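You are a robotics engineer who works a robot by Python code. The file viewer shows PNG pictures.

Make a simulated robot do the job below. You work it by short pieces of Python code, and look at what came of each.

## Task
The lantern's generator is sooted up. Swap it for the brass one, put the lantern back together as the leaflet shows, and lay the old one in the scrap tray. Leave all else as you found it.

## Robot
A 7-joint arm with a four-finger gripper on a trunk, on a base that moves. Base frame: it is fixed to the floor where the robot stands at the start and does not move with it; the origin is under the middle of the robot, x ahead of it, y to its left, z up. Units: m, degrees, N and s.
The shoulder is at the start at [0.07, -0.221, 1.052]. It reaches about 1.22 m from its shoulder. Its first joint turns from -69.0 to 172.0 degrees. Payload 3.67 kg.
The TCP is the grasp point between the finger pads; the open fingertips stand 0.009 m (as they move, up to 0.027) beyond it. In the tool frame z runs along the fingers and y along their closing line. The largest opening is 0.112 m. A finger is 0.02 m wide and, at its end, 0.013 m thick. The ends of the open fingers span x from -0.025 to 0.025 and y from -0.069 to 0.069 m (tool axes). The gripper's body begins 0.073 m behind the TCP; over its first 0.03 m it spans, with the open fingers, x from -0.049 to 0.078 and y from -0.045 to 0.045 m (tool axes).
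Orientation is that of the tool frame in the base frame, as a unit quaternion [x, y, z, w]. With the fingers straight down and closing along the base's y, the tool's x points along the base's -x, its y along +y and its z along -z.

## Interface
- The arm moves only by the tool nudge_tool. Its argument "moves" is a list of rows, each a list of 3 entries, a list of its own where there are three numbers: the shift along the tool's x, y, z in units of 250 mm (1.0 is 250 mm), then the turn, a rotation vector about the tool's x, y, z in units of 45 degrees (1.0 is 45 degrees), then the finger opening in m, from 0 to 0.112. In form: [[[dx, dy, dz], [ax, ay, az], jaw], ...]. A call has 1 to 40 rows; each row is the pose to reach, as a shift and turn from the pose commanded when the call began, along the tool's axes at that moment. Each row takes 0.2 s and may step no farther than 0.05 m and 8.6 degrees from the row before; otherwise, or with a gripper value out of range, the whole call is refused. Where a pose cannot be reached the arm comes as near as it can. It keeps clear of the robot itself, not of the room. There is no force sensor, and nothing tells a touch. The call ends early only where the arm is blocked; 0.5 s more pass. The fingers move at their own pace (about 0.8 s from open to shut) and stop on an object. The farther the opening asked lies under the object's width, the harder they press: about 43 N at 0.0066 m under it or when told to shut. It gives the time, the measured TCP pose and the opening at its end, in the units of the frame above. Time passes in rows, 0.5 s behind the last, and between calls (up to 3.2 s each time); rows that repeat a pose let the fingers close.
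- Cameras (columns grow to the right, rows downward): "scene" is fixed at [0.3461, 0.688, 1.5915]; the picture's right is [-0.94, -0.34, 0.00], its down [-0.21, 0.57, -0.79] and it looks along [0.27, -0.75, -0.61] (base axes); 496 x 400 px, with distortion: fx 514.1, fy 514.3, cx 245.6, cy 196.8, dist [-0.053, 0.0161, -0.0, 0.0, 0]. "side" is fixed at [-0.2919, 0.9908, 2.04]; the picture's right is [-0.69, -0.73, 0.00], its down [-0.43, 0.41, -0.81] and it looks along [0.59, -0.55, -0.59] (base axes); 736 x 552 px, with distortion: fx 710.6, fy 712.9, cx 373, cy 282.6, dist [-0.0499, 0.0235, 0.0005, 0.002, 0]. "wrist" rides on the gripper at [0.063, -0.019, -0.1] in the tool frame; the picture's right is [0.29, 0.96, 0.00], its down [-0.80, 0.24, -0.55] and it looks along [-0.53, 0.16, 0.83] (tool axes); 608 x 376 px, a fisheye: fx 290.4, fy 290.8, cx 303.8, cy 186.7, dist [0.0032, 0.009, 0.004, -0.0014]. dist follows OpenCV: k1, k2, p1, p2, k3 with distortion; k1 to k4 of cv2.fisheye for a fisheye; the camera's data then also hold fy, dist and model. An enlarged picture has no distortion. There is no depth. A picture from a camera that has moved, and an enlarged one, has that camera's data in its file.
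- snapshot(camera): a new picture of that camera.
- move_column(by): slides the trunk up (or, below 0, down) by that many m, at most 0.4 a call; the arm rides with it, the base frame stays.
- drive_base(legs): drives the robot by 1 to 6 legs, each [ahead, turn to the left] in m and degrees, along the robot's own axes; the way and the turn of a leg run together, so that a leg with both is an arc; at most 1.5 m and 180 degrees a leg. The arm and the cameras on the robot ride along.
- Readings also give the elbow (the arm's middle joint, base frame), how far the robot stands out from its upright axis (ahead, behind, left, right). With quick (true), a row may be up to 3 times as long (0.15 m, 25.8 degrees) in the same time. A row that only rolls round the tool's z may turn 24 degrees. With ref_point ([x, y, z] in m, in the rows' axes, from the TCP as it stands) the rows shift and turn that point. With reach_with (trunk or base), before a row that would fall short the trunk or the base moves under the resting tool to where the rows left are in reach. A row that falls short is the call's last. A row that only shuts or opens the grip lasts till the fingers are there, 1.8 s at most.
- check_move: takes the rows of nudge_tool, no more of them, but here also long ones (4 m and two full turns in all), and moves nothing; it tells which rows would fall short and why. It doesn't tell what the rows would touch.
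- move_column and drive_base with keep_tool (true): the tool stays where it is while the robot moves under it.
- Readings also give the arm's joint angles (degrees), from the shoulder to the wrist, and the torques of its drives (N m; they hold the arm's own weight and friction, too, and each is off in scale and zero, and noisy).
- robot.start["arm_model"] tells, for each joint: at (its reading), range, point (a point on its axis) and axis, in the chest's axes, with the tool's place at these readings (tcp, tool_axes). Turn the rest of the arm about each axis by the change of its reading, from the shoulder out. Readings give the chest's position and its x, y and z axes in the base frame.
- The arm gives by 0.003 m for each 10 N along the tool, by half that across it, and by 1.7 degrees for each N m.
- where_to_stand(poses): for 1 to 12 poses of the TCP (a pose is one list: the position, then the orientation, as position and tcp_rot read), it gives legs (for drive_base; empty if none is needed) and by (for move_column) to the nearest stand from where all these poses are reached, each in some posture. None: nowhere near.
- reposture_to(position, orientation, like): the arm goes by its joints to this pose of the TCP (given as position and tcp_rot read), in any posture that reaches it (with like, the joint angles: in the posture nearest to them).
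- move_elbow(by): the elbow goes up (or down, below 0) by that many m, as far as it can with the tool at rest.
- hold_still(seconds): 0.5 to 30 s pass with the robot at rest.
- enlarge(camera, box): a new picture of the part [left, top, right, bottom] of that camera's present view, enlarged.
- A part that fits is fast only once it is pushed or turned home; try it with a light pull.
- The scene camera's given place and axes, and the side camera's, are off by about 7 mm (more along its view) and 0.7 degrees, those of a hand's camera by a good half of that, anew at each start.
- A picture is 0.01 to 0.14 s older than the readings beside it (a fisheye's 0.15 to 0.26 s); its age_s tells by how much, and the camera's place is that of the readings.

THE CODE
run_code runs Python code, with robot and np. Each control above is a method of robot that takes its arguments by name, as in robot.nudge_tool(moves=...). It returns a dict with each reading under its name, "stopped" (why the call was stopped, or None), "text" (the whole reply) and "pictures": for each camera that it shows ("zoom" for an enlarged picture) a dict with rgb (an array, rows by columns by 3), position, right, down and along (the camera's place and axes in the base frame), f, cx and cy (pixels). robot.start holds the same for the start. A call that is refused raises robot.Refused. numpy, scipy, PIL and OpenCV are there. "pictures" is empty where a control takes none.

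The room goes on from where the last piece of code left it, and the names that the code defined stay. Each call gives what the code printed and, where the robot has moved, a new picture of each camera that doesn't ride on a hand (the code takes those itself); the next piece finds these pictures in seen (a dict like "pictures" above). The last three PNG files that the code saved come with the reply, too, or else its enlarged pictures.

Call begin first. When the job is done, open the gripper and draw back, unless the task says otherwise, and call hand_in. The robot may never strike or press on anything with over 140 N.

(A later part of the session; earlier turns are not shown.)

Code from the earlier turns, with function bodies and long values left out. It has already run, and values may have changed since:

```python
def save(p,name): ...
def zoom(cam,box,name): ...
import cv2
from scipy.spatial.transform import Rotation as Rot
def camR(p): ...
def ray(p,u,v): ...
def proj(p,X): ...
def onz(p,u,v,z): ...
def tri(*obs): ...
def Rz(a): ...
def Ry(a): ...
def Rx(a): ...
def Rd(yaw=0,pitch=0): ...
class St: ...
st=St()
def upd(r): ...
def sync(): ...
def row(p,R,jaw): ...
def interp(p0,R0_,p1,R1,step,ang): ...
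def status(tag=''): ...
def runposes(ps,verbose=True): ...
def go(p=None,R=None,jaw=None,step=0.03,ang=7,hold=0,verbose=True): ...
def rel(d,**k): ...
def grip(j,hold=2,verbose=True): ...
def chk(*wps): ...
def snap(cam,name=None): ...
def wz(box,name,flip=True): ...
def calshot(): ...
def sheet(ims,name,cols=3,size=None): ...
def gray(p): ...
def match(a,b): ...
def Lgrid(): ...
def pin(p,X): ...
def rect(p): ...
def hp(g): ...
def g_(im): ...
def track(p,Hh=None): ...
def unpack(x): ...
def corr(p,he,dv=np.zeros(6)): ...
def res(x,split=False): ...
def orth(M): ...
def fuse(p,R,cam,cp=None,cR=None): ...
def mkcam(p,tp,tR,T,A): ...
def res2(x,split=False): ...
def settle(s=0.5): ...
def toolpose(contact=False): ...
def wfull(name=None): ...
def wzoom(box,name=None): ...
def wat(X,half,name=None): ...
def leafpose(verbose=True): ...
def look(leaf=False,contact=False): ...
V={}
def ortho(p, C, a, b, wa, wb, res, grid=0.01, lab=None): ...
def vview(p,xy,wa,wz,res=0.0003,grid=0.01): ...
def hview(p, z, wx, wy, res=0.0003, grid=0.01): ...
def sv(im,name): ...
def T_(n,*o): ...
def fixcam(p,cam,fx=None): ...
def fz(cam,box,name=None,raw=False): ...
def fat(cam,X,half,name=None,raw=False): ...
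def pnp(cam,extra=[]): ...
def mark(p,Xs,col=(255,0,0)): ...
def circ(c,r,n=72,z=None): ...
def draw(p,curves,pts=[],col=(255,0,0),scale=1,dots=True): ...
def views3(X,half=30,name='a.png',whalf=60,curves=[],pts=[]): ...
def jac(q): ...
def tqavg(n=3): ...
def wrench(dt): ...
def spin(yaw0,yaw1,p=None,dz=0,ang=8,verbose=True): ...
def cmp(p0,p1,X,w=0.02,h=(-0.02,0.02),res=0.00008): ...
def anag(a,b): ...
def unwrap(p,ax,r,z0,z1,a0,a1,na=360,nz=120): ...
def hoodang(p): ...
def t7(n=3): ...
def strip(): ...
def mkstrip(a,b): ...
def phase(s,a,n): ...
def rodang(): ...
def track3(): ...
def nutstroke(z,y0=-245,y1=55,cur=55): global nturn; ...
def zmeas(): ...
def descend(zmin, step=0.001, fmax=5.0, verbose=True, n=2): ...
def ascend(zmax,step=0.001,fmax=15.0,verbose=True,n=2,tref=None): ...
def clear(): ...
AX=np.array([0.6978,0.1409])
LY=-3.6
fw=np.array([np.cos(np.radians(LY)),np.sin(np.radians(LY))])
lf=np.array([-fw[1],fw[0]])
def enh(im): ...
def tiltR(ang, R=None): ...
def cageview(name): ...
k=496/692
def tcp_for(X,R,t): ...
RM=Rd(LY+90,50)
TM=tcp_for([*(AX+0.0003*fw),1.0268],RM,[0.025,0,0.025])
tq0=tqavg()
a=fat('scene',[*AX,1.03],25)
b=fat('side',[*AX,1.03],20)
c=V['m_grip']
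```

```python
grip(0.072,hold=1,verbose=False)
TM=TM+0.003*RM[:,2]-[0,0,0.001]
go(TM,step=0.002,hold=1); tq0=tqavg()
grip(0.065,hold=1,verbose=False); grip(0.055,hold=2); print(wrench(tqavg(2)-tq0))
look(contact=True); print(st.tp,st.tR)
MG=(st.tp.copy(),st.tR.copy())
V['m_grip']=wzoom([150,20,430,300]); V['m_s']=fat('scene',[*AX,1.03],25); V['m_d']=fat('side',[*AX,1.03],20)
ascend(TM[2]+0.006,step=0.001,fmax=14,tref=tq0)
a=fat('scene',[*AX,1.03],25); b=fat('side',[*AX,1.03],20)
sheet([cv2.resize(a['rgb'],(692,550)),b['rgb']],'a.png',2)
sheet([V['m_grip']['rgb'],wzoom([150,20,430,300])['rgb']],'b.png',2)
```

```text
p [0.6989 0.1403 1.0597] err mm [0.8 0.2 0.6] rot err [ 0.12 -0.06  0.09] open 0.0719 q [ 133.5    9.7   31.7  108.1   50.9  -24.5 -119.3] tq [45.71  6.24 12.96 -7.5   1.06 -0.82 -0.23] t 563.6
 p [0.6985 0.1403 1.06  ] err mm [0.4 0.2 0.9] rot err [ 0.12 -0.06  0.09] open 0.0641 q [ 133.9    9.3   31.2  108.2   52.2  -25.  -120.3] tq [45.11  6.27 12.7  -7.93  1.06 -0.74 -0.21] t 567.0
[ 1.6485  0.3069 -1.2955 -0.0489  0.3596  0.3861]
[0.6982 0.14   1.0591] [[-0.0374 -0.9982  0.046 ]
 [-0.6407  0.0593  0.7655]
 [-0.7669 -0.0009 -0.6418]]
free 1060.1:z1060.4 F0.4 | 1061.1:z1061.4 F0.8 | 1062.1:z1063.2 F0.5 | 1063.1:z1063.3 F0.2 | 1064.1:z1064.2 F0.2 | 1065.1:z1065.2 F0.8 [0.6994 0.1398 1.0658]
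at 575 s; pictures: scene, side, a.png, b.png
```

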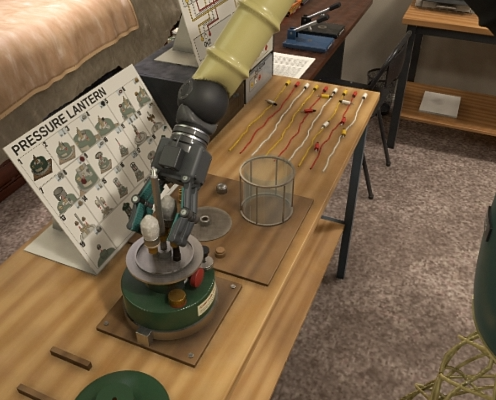

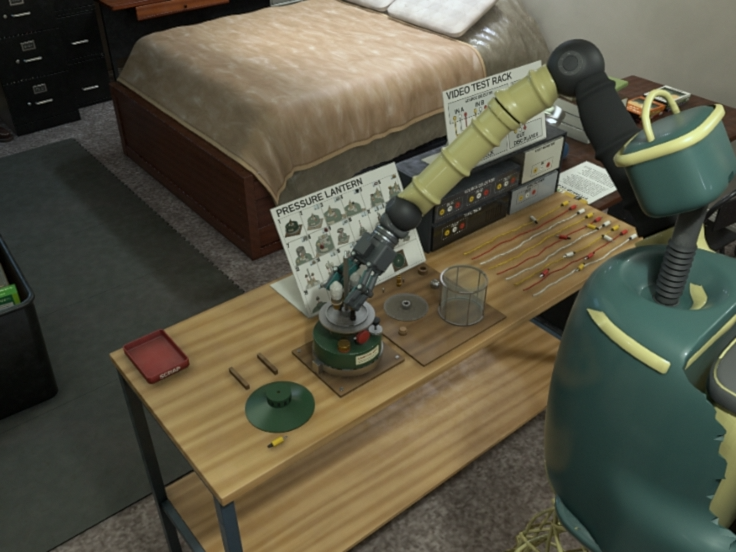

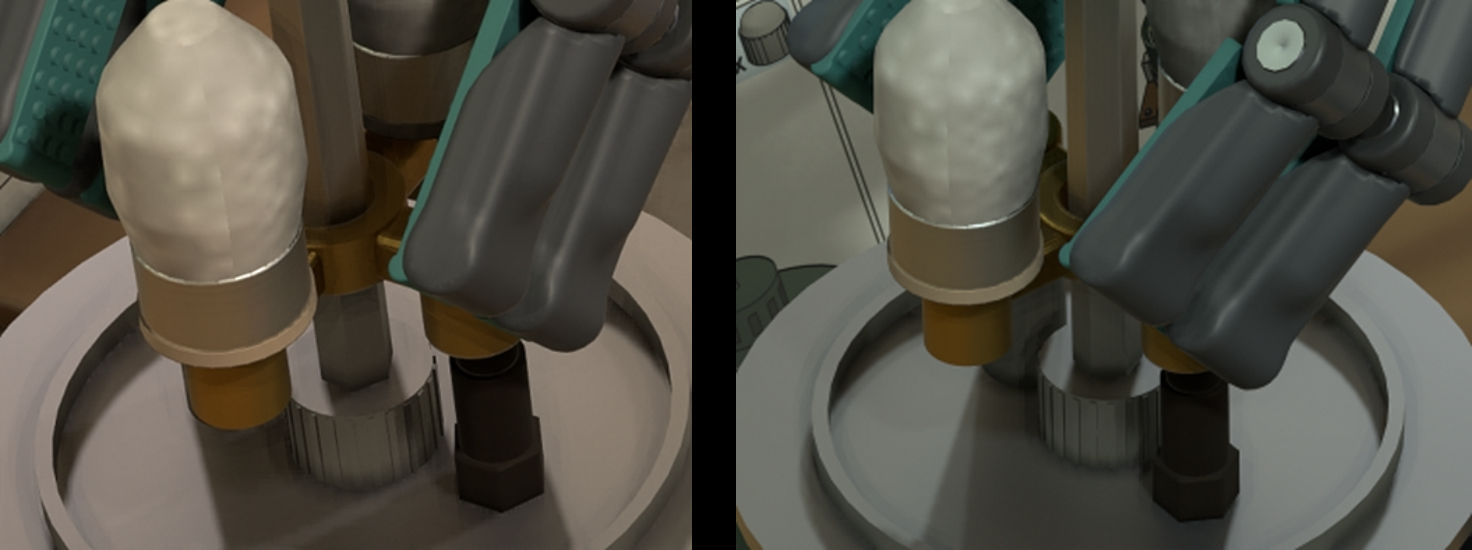

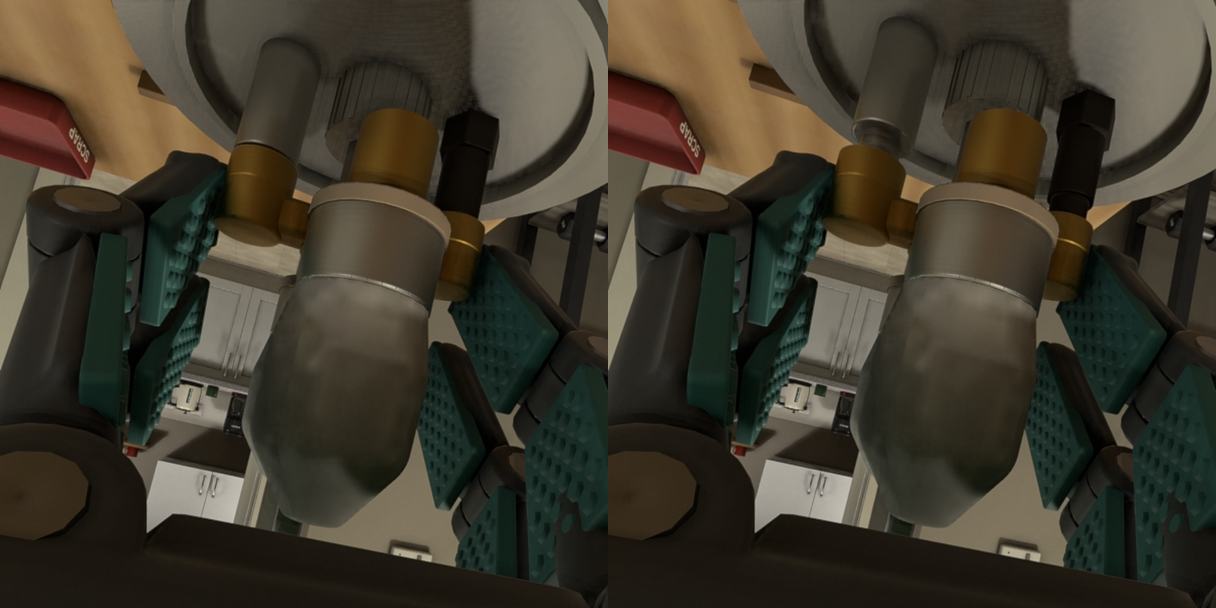

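```python
def mdiff():
    c=wzoom([150,20,430,300]); a,b=hp(gray(V['m_grip'])),hp(gray(c)); out=[]
    for (x,y,h) in [(375,230,45),(260,205,35),(320,490,45)]:
        m=cv2.matchTemplate(b[y-h-15:y+h+15,x-h-15:x+h+15],a[y-h:y+h,x-h:x+h],cv2.TM_CCOEFF_NORMED); _,mx,_,(i,j)=cv2.minMaxLoc(m); out.append((i-15,j-15,round(mx,2)))
    print('in-hand shift px',out); return c
xy=TM[:2]+[-0.0004,-0.0002]
for z in [1.08,1.11,1.14,1.17,1.19]:
    go([*xy,z],step=0.004,verbose=False); toolpose(True); print(z,st.tp,wrench(st.tq-tq0)[:3]); c=mdiff()
a=fat('scene',[*AX,1.17],35); b=fat('side',[*AX,1.17],25)
sheet([cv2.resize(a['rgb'],(692,550)),b['rgb']],'a.png',2); save(c,'b.png')
```

```text
1.08 [0.697  0.1393 1.0804] [2.8626 0.002  0.4739]
in-hand shift px [(0, 0, 0.96), (0, 0, 0.97), (-1, 0, 0.97)]
1.11 [0.6992 0.1398 1.1105] [ 5.3176 -0.4958 -2.3572]
in-hand shift px [(0, 0, 0.95), (0, 0, 0.96), (2, 1, 0.91)]
1.14 [0.6986 0.14   1.1408] [ 8.5645 -0.3775 -2.7682]
in-hand shift px [(0, 0, 0.96), (0, 0, 0.96), (-3, 1, 0.38)]
1.17 [0.6972 0.1398 1.1699] [10.5039 -1.4542 -2.3256]
in-hand shift px [(0, 0, 0.96), (0, 0, 0.86), (-4, 1, 0.36)]
1.19 [0.698  0.14   1.1914] [13.8967  0.6912 -4.3425]
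in-hand shift px [(0, 0, 0.95), (1, -1, 0.65), (-14, -3, 0.35)]
at 583 s; pictures: scene, side, a.png, b.png
```

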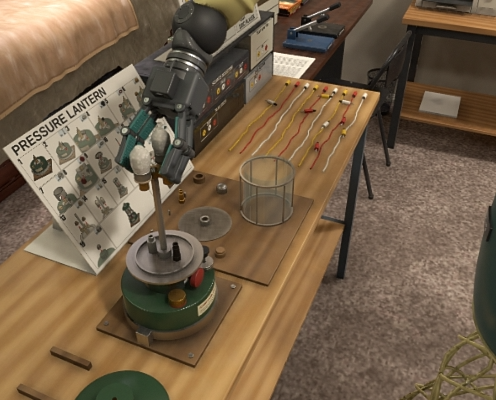

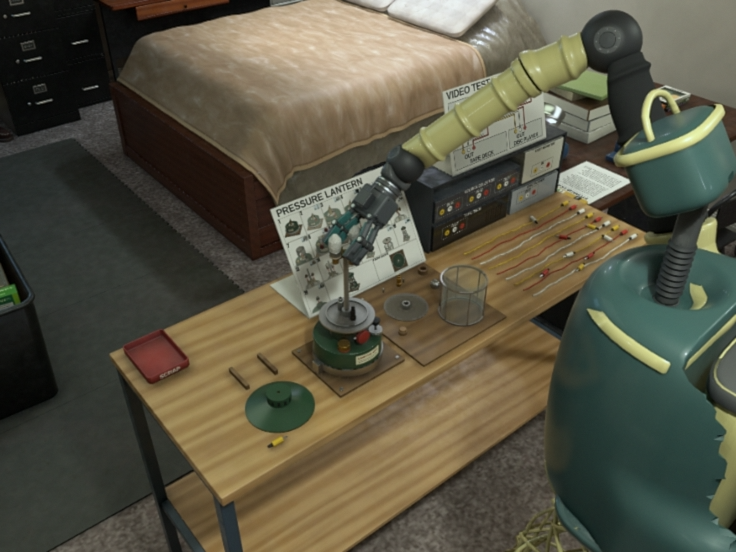

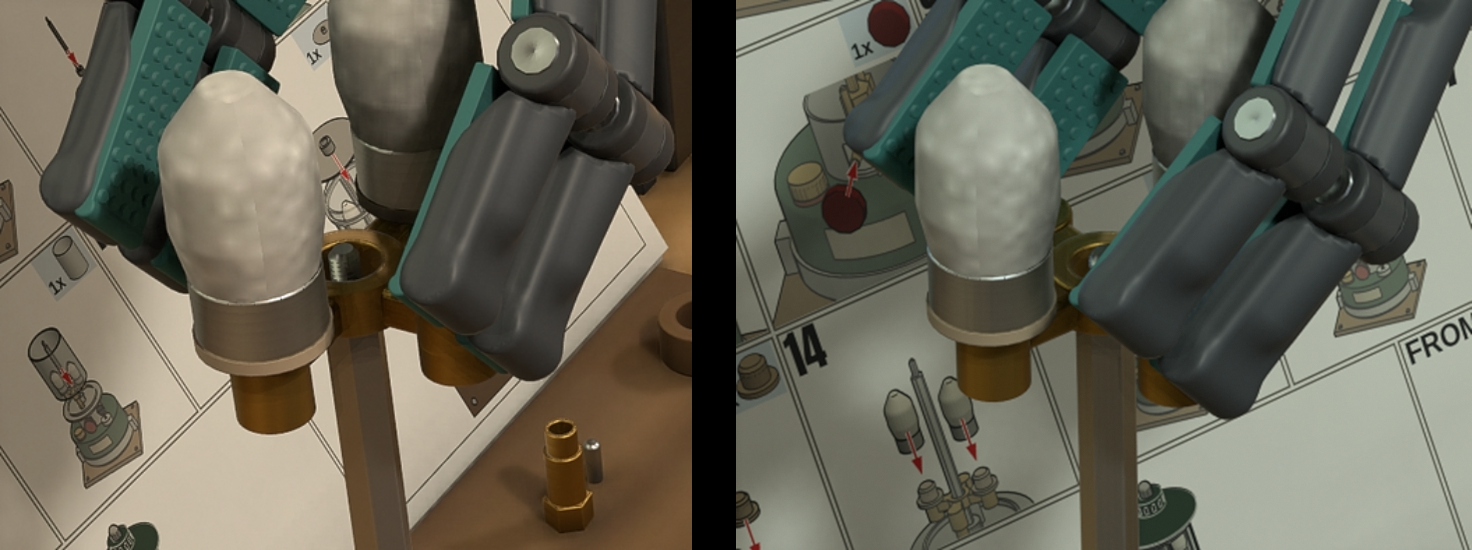

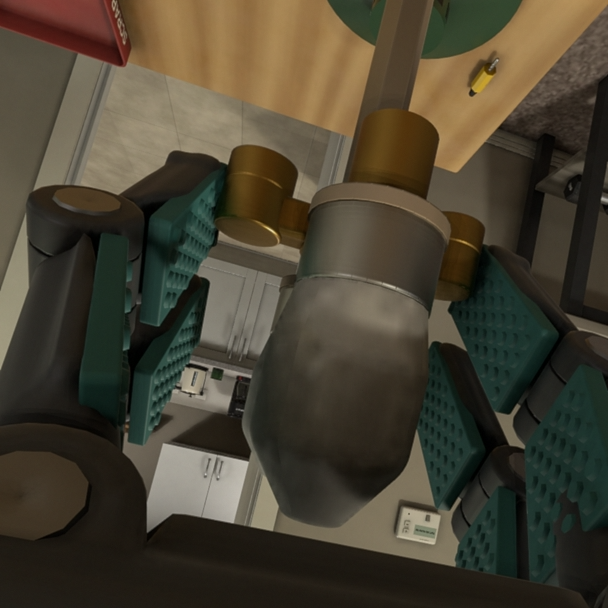

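```python
go([*xy,1.24],step=0.005,verbose=False)
MOFF=MG[1].T@(np.array([*AX,1.024])-MG[0]); print('burner foot centre in tool',MOFF)
PM=np.array([0.60,-0.052]); RP=Rd(LY,50); TP=tcp_for([*PM,0.868],RP,MOFF); print(TP)
chk(([0.66,0.02,1.24],Rd(LY+60,50)),([*TP[:2],1.15],RP),(TP,RP))
go([0.67,0.04,1.24],step=0.02,verbose=False)
def yawmove(p1,y0,y1,pitch,step=0.015,ang=4):
    p0=st.cp.copy(); p1=np.array(p1,float); n=int(max(np.ceil(np.linalg.norm(p1-p0)/step),np.ceil(abs(y1-y0)/ang)))
    return runposes([(p0+(p1-p0)*i/n,Rd(y0+(y1-y0)*i/n,pitch),st.jaw) for i in range(1,n+1)])
yawmove([*TP[:2],1.15],LY+90,LY,50); print(st.r['elbow']); toolpose(); mdiff()
go([*TP[:2],1.0],step=0.02); print(st.r['elbow'])
```

```text
burner foot centre in tool [0.0264 0.0005 0.0232]
[ 0.5991 -0.0524  0.9031]
every row is in reach
 p [ 0.5991 -0.0529  1.1516] err mm [-0.  -0.5  1.6] rot err [0.06 0.05 0.21] open 0.0641 q [145.6  24.8  48.2 140.2  62.3  63.8 -57.5] tq [32.68  0.75 13.65 -7.   -0.44  0.56 -0.15] t 592.1
[0.3614, -0.4125, 1.5907]
in-hand shift px [(0, 0, 0.89), (0, -1, 0.76), (-2, -4, 0.22)]
 p [ 0.5989 -0.0525  1.0005] err mm [-0.2 -0.1  0.5] rot err [0.22 0.04 0.41] open 0.0641 q [128.7  18.5  41.8 140.7  42.2  71.5 -42. ] tq [39.41  2.81 13.92 -0.32 -0.27  0.9  -0.21] t 594.1
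[0.4813, -0.3648, 1.5002]
at 594 s; pictures: scene, side, 1159_zoom.png
```

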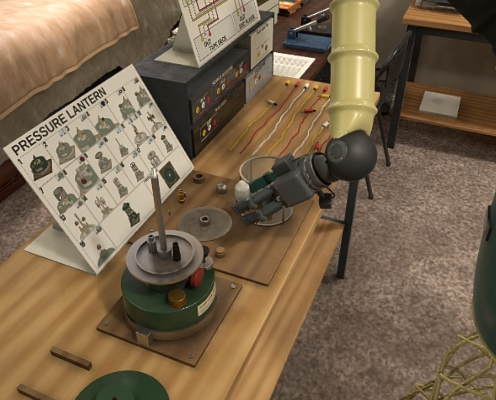

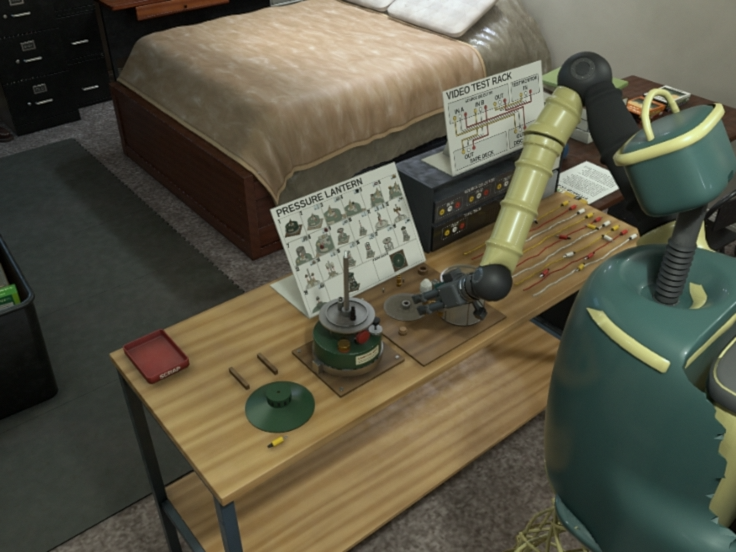

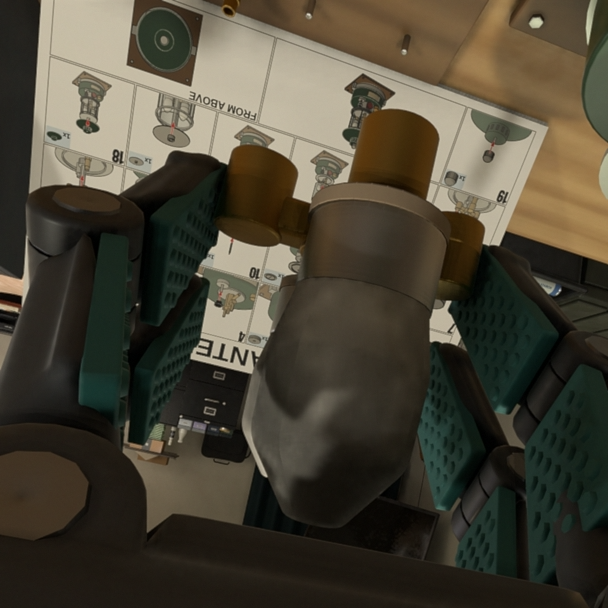

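```python
go([*TP[:2],0.93],step=0.012,verbose=False); go([*TP[:2],0.909],step=0.005,hold=1)
descend(0.897,fmax=3.5)
c=mdiff(); a=fat('scene',[*PM,0.9],35); b=fat('side',[*PM,0.9],28)
sv(np.hstack([cv2.resize(a['rgb'],(692,550)),b['rgb'],cv2.resize(c['rgb'],(550,550))]),'a.png')
```

```text
p [ 0.5995 -0.0524  0.909 ] err mm [0.4 0.  0. ] rot err [ 0.16 -0.06  0.01] open 0.0641 q [118.2  14.7  37.7 137.6  33.1  76.  -35.6] tq [42.51  3.55 13.53  2.31 -0.17  0.95 -0.3 ] t 596.8
contact 908.0:z908.9 F-1.0 | 907.0:z908.1 F-1.9 | 906.0:z905.4 F-0.0 | 905.0:z906.3 F0.0 | 904.0:z904.5 F-0.5 | 903.0:z903.4 F-0.5 | 902.0:z903.1 F2.6 | 901.0:z903.1 F6.4 [ 0.5996 -0.052   0.9033]
in-hand shift px [(0, 0, 0.88), (0, -2, 0.31), (-3, 2, 0.32)]
at 606 s; pictures: scene, side, a.png
```

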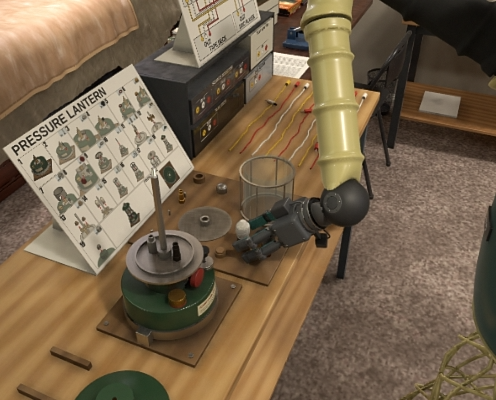

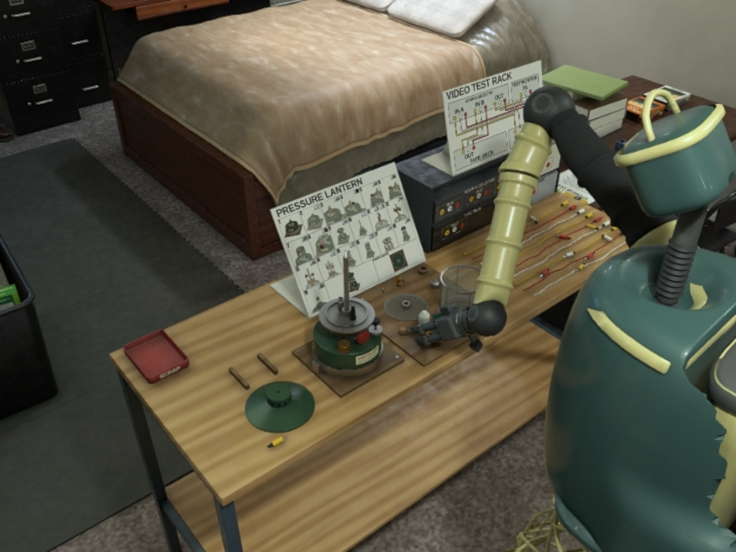

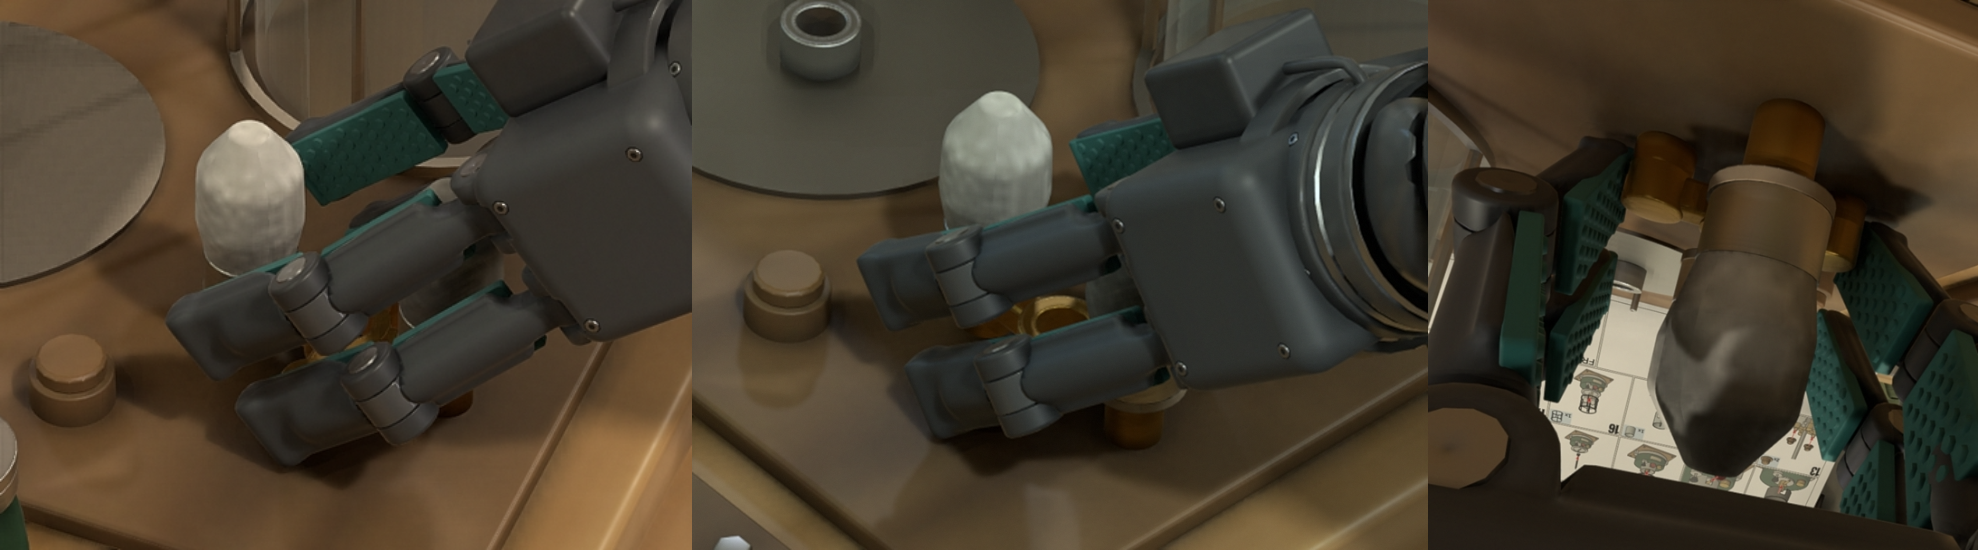

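```python
go([*TP[:2],0.9028],step=0.002,verbose=False); toolpose(True); MP=(st.tp.copy(),st.tR.copy(),st.cp.copy())
grip(0.068,hold=1,verbose=False); grip(0.08,hold=2,verbose=False); look(); V['m_rel']=mdiff()
go(st.cp-0.10*RP[:,2],step=0.008,verbose=False); look(); V['m_park']=wat([*PM,0.9],80,'b.png'); V['m_park_pose']=(st.tp.copy(),st.tR.copy())
go([0.56,-0.03,1.12],Rd(LY,30),step=0.025,verbose=False)
GA=AX-0.0242*fw
TH_=18; RG=Rd(LY,TH_); GT=np.array([-0.014,0,0.026])
TG=tcp_for([*GA,1.013],RG,GT); print(TG)
go(TG-0.075*RG[:,2]+[-0.015,0,0],RG,jaw=0.03,step=0.025,hold=1)
look(); V['g0']=wat([*GA,1.015],50)
V['g0s']=fat('scene',[*GA,1.01],22); V['g0d']=fat('side',[*GA,1.01],18)
sv(np.hstack([cv2.resize(V['g0s']['rgb'],(692,550)),V['g0d']['rgb'],cv2.resize(V['g0']['rgb'],(550,550))]),'a.png')
```

```text
in-hand shift px [(-4, 3, 0.85), (4, -15, 0.25), (5, 1, 0.23)]
[0.6523 0.1438 1.0334]
 p [0.643  0.1445 1.0806] err mm [ 28.8  -0.7 -24.1] rot err [ 0.14  0.15 -0.21] open 0.0298 q [129.    8.4  59.8 110.1 102.9  59.7 -84. ] tq [42.37  9.63 16.78 -7.49  0.1  -0.22 -0.14] t 615.1
at 616 s; pictures: scene, side, b.png, a.png
```

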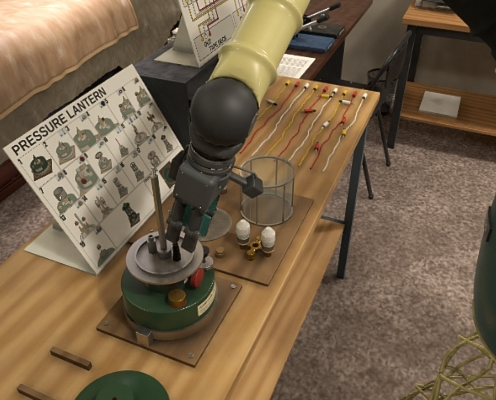

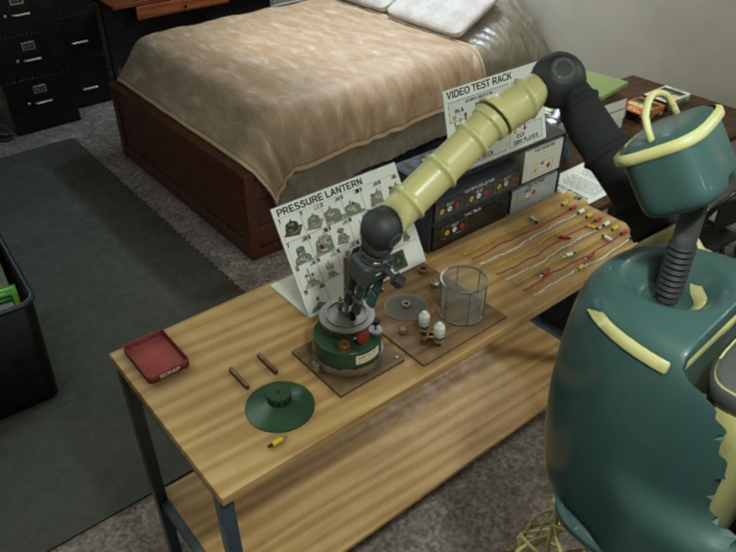

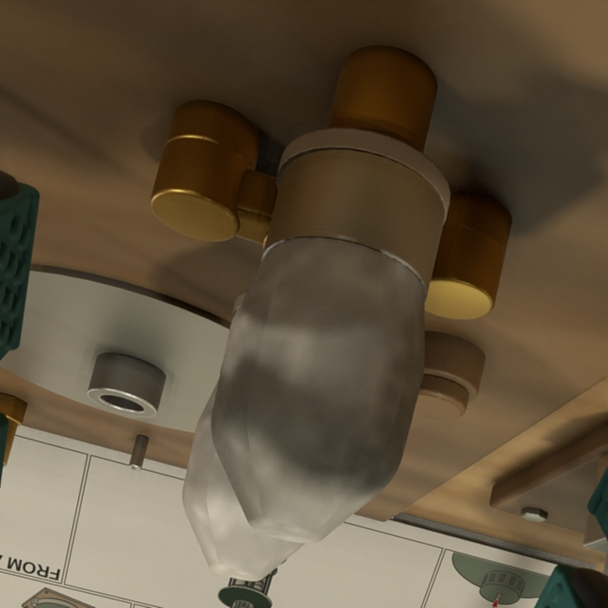

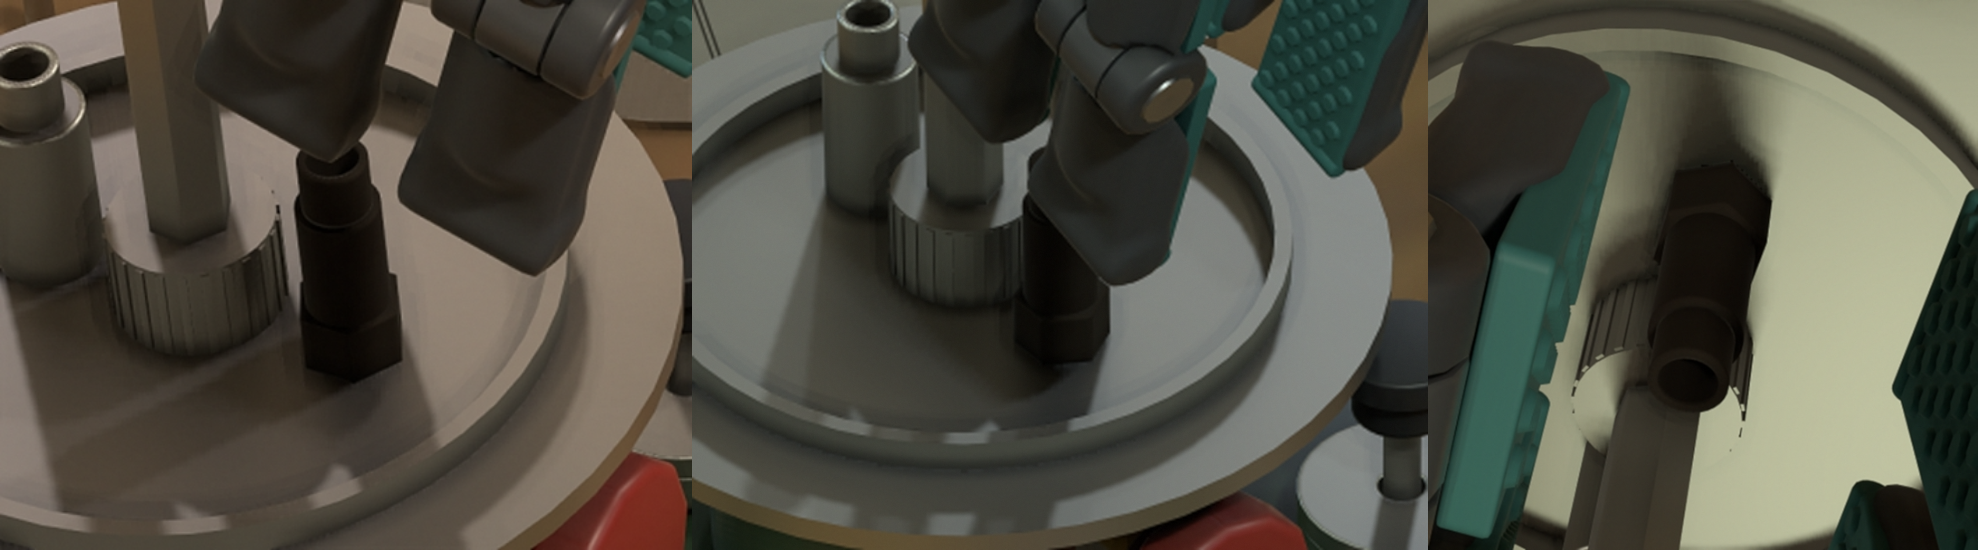

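```python
class Halt(Exception): pass
st.tol=0.0055
def runposes(ps,verbose=True):
    while ps:
        ch=ps[:40]; ps=ps[40:]
        r=robot.nudge_tool(moves=[row(*c) for c in ch]); upd(r)
        st.cp=np.array(ch[-1][0],float); st.cR=ch[-1][1].copy(); st.jaw=ch[-1][2]
        e=np.linalg.norm(st.p-st.cp); ea=np.degrees(Rot.from_matrix(st.R@st.cR.T).magnitude())
        if r['stopped'] or e>st.tol or ea>2.5 or 'short' in r['text']:
            print('HALT',r['stopped']); print(r['text']); status('before sync'); sync(); raise Halt()
    if verbose: status()
    return True
print(V['m_park_pose'],MP[0]-0.1*RP[:,2])
toolpose(True); print(st.tp,st.cp); st.cp=st.tp.copy()
E=[]
for d in [[-0.01,0,0.01],[0,0.008,0.005],[0.005,-0.012,0],[0.005,0.004,-0.01]]:
    rel(d,step=0.005,hold=1,verbose=False); toolpose(True); E.append(np.r_[st.tp-st.cp,Rot.from_matrix(st.tR@st.cR.T).as_rotvec()])
E=np.array(E); print(E[:,:3]*1000,np.degrees(E[:,3:]))
a=fat('scene',[*PM,0.9],35); b=fat('side',[*PM,0.9],28)
sv(np.hstack([cv2.resize(a['rgb'],(692,550)),b['rgb']]),'a.png')
```

```text
(array([ 0.5518, -0.0479,  0.9436]), array([[-0.6411,  0.0655,  0.7646],
       [ 0.0437,  0.9978, -0.0488],
       [-0.7662,  0.0022, -0.6426]])) [ 0.5228 -0.0473  0.9677]
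[0.6436 0.1444 1.0811] [0.6142 0.1452 1.1047]
[[ 0.4842  0.1941 -0.1606]
 [ 1.1441 -0.8945 -0.3064]
 [-0.4904 -0.6139  0.3845]
 [ 0.0272 -0.3913 -0.7104]] [[ 0.1067  0.1447 -0.1213]
 [ 0.0676  0.2173 -0.1208]
 [ 0.1686  0.1844 -0.1056]
 [ 0.1556  0.2153 -0.1914]]
at 619 s; pictures: scene, side, a.png
```

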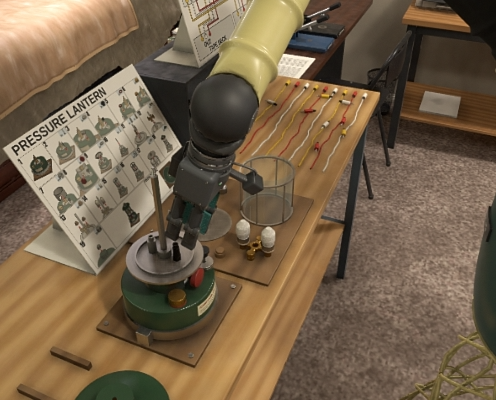

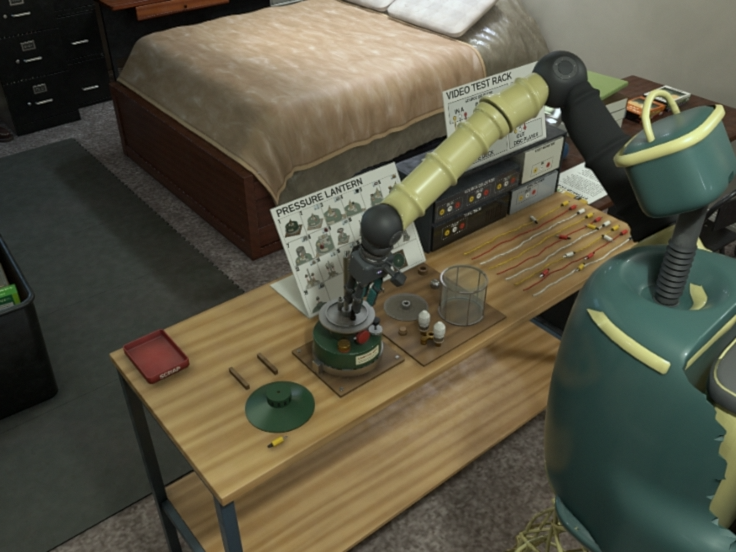

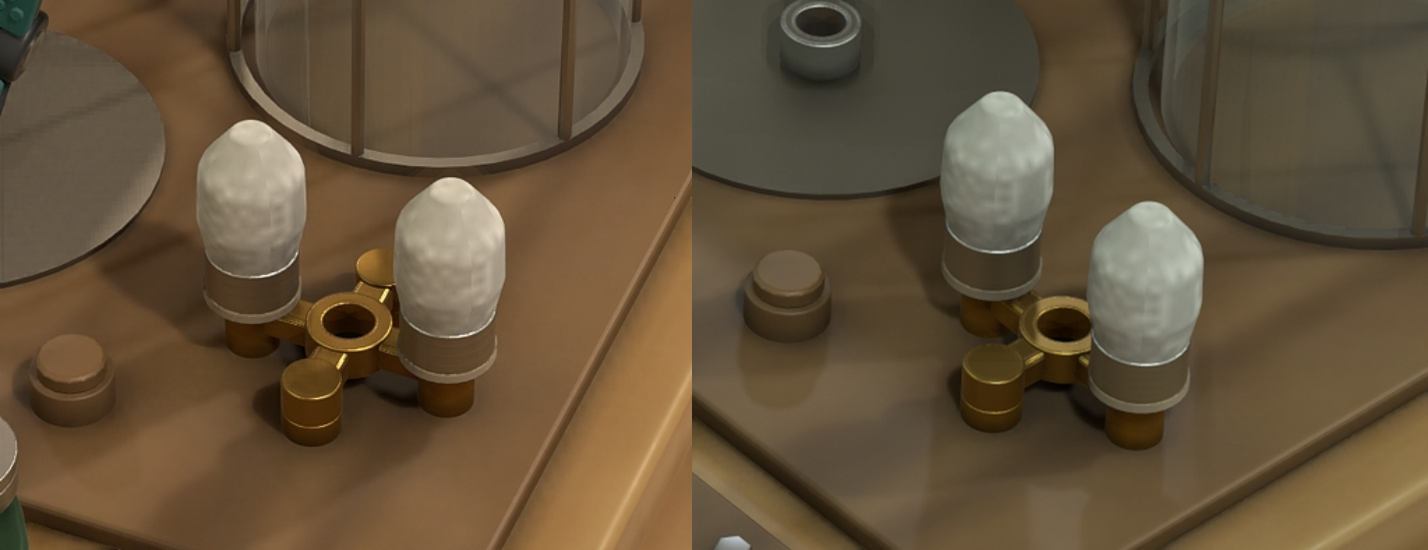

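```python
st.cp=st.cp+E[:,:3].mean(0); st.cR=Rot.from_rotvec(E[:,3:].mean(0)).as_matrix()@st.cR
print(tri((V['g0'],286,420),(V['g0s'],333*k,158*k)))
print('tube',tri((V['g0s'],25*k,64*k),(V['g0d'],868-692,15)), AX+0.0242*fw, GA)
go(TG-0.05*RG[:,2]+[-0.006,0,0],RG,jaw=0.026,step=0.01,hold=1); look(); print(st.tp)
V['g1']=wat([*GA,1.015],45)
sheet([enh(hview(V['g1'],1.031,(GA[0]-0.02,GA[0]+0.02),(GA[1]-0.02,GA[1]+0.02),0.00007,0.005)),enh(V['g1']['rgb'])],'a.png',2)
```

```text
(array([0.6737, 0.1422, 1.0308]), [0.0003, 0.0003])
tube (array([0.7209, 0.1395, 1.0312]), [0.0, 0.0]) [0.722  0.1394] [0.6736 0.1424]
 p [0.6296 0.1454 1.0808] err mm [-1.3  0.7 -0.2] rot err [ 0.14  0.15 -0.21] open 0.0264 q [129.5   8.4  60.2 111.8 102.6  59.7 -82.3] tq [42.29 10.17 16.6  -7.4   0.24 -0.18 -0.15] t 620.2
[0.6307 0.1449 1.0809]
at 621 s; pictures: scene, side, a.png
```

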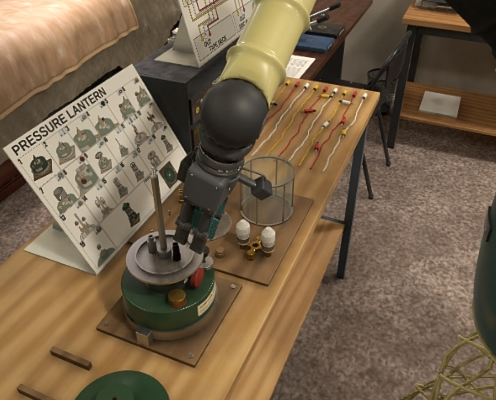

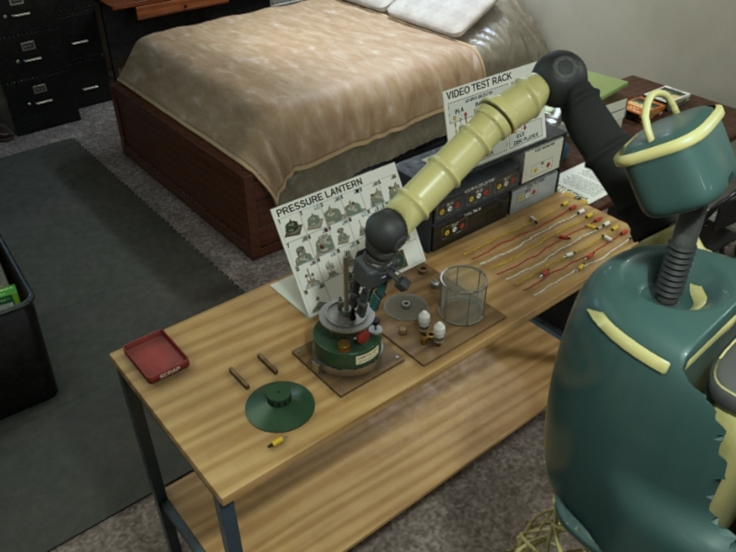

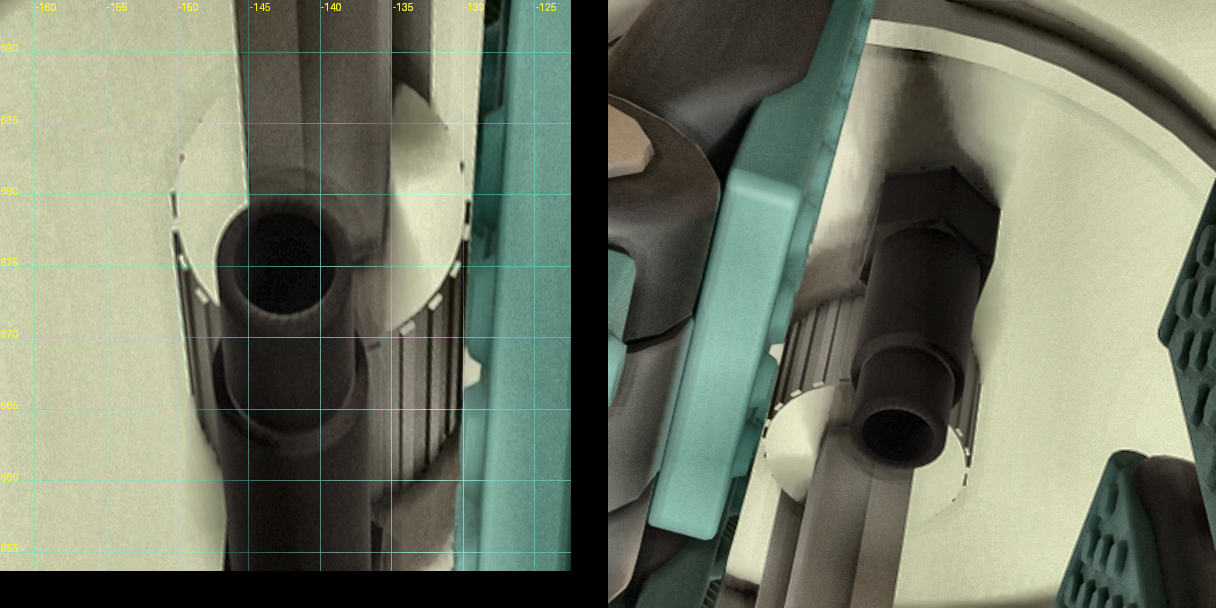

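```python
GA=np.array([0.6740,0.1423]); TG=tcp_for([*GA,1.0135],RG,GT); print(TG)
go(TG+[0,0,0.03],step=0.008,verbose=False); go(TG+[0,0,0.012],step=0.004,verbose=False)
descend(TG[2],step=0.003,fmax=4)
look(); print(st.tp); tq0=tqavg()
V['g2s']=fat('scene',[*GA,1.01],22); V['g2d']=fat('side',[*GA,1.01],18); V['g2']=wat([*GA,1.015],45)
sv(np.hstack([cv2.resize(V['g2s']['rgb'],(692,550)),V['g2d']['rgb'],cv2.resize(V['g2']['rgb'],(550,550))]),'a.png')
grip(0.015,hold=1,verbose=False); grip(0.004,hold=2); print(wrench(tqavg(2)-tq0)); toolpose(True); GGEN=(st.tp.copy(),st.tR.copy()); print(GGEN)
V['g3s']=fat('scene',[*GA,1.01],22); V['g3d']=fat('side',[*GA,1.01],18); V['g3']=wat([*GA,1.015],45)
ascend(TG[2]+0.006,step=0.001,fmax=12,tref=tq0)
a=fat('scene',[*GA,1.01],22); b=fat('side',[*GA,1.01],18); c=wat([*GA,1.015],45)
sv(np.hstack([cv2.resize(a['rgb'],(692,550)),b['rgb'],cv2.resize(c['rgb'],(550,550))]),'b.png')
```

```text
[0.6527 0.1436 1.0339]
no contact 1042.9:z1042.9 F-0.5 | 1039.9:z1039.7 F-0.0 | 1036.9:z1037.9 F0.7 | 1033.9:z1034.6 F-0.1 [0.653  0.143  1.0349]
[0.6529 0.1431 1.0347]
 p [0.6528 0.1431 1.0344] err mm [ 0.1 -0.5  0.5] rot err [-0.44  0.05 -0.18] open 0.0117 q [125.9   6.9  57.3 109.8  98.8  57.6 -81.6] tq [44.2   9.43 16.81 -6.37  0.17 -0.16 -0.11] t 632.3
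[-0.7829 -0.2564  0.1253  0.0071 -0.1422  0.08  ]
(array([0.6534, 0.1435, 1.0341]), array([[-0.9495,  0.0654,  0.307 ],
       [ 0.06  ,  0.9978, -0.027 ],
       [-0.3081, -0.0072, -0.9513]]))
free 1034.9:z1035.5 F0.3 | 1035.9:z1036.8 F0.7 | 1036.9:z1036.0 F-0.1 | 1037.9:z1037.8 F0.4 | 1038.9:z1039.6 F0.7 | 1039.9:z1039.5 F-0.2 [0.6532 0.1435 1.0401]
at 639 s; pictures: scene, side, a.png, b.png
```

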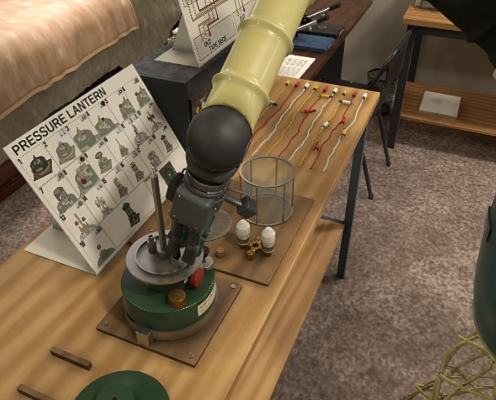

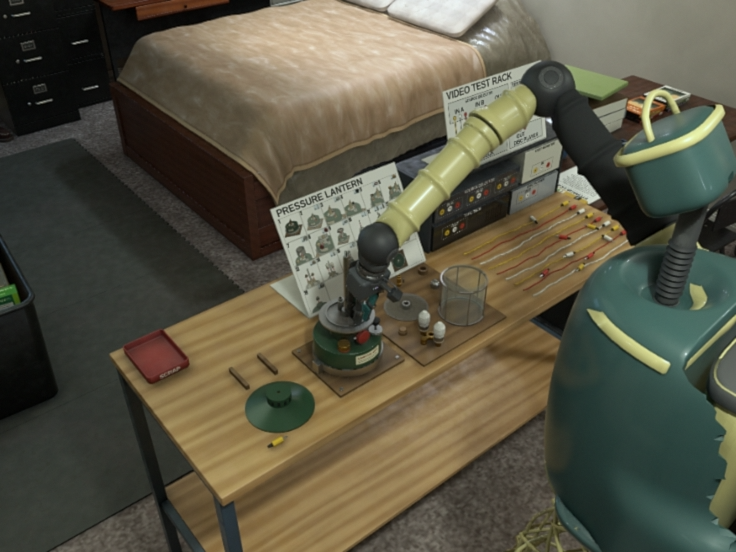

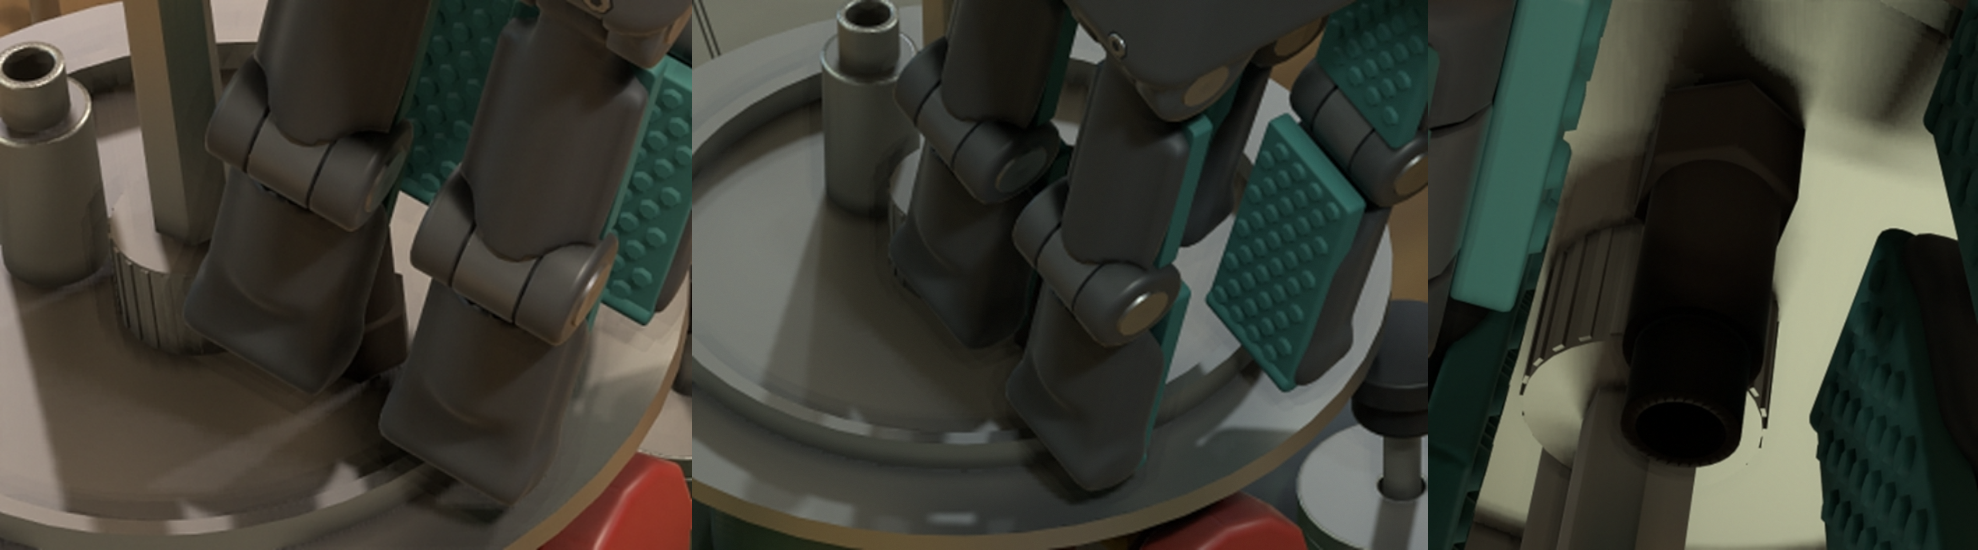

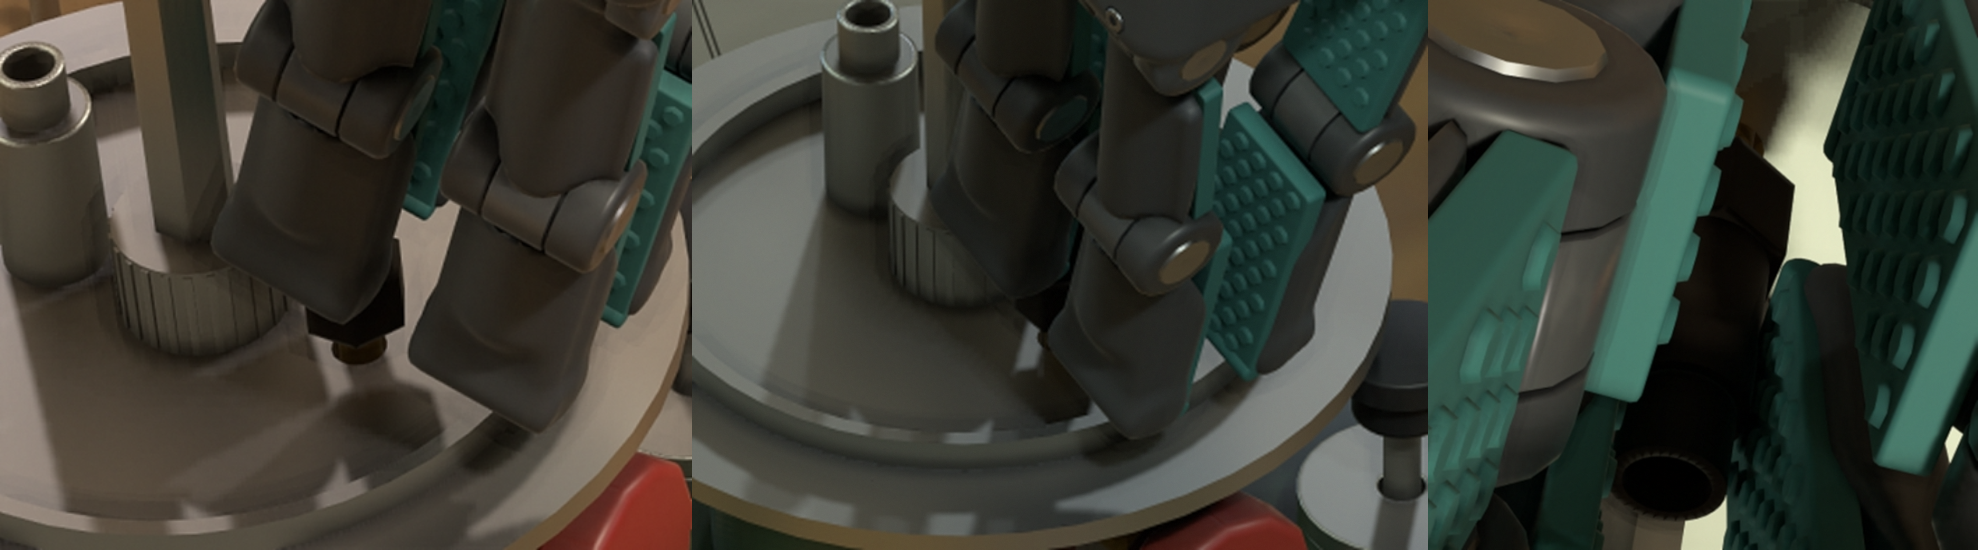

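```python
go(TG+[0,0,0.028],step=0.002,hold=1); look(); print(st.tp)
V['g4s']=fat('scene',[*GA,1.01],22); V['g4d']=fat('side',[*GA,1.01],18); V['g4']=wat([*GA,1.012],45)
sv(np.hstack([cv2.resize(V['g4s']['rgb'],(692,550)),V['g4d']['rgb'],cv2.resize(V['g4']['rgb'],(550,550))]),'a.png')
GOFF=GGEN[1].T@(np.array([*GA,0.996])-GGEN[0]); print('generator foot in tool',GOFF)
```

```text
p [0.6511 0.1437 1.0617] err mm [-1.6  0.1 -0.2] rot err [-0.44  0.05 -0.18] open 0.0117 q [127.4   7.8  58.9 109.5 101.1  59.3 -83.5] tq [44.44 10.48 17.13 -6.91  0.24 -0.03 -0.18] t 641.8
[0.6524 0.1436 1.0624]
generator foot in tool [-0.0079  0.0005  0.0426]
at 642 s; pictures: scene, side, a.png
```

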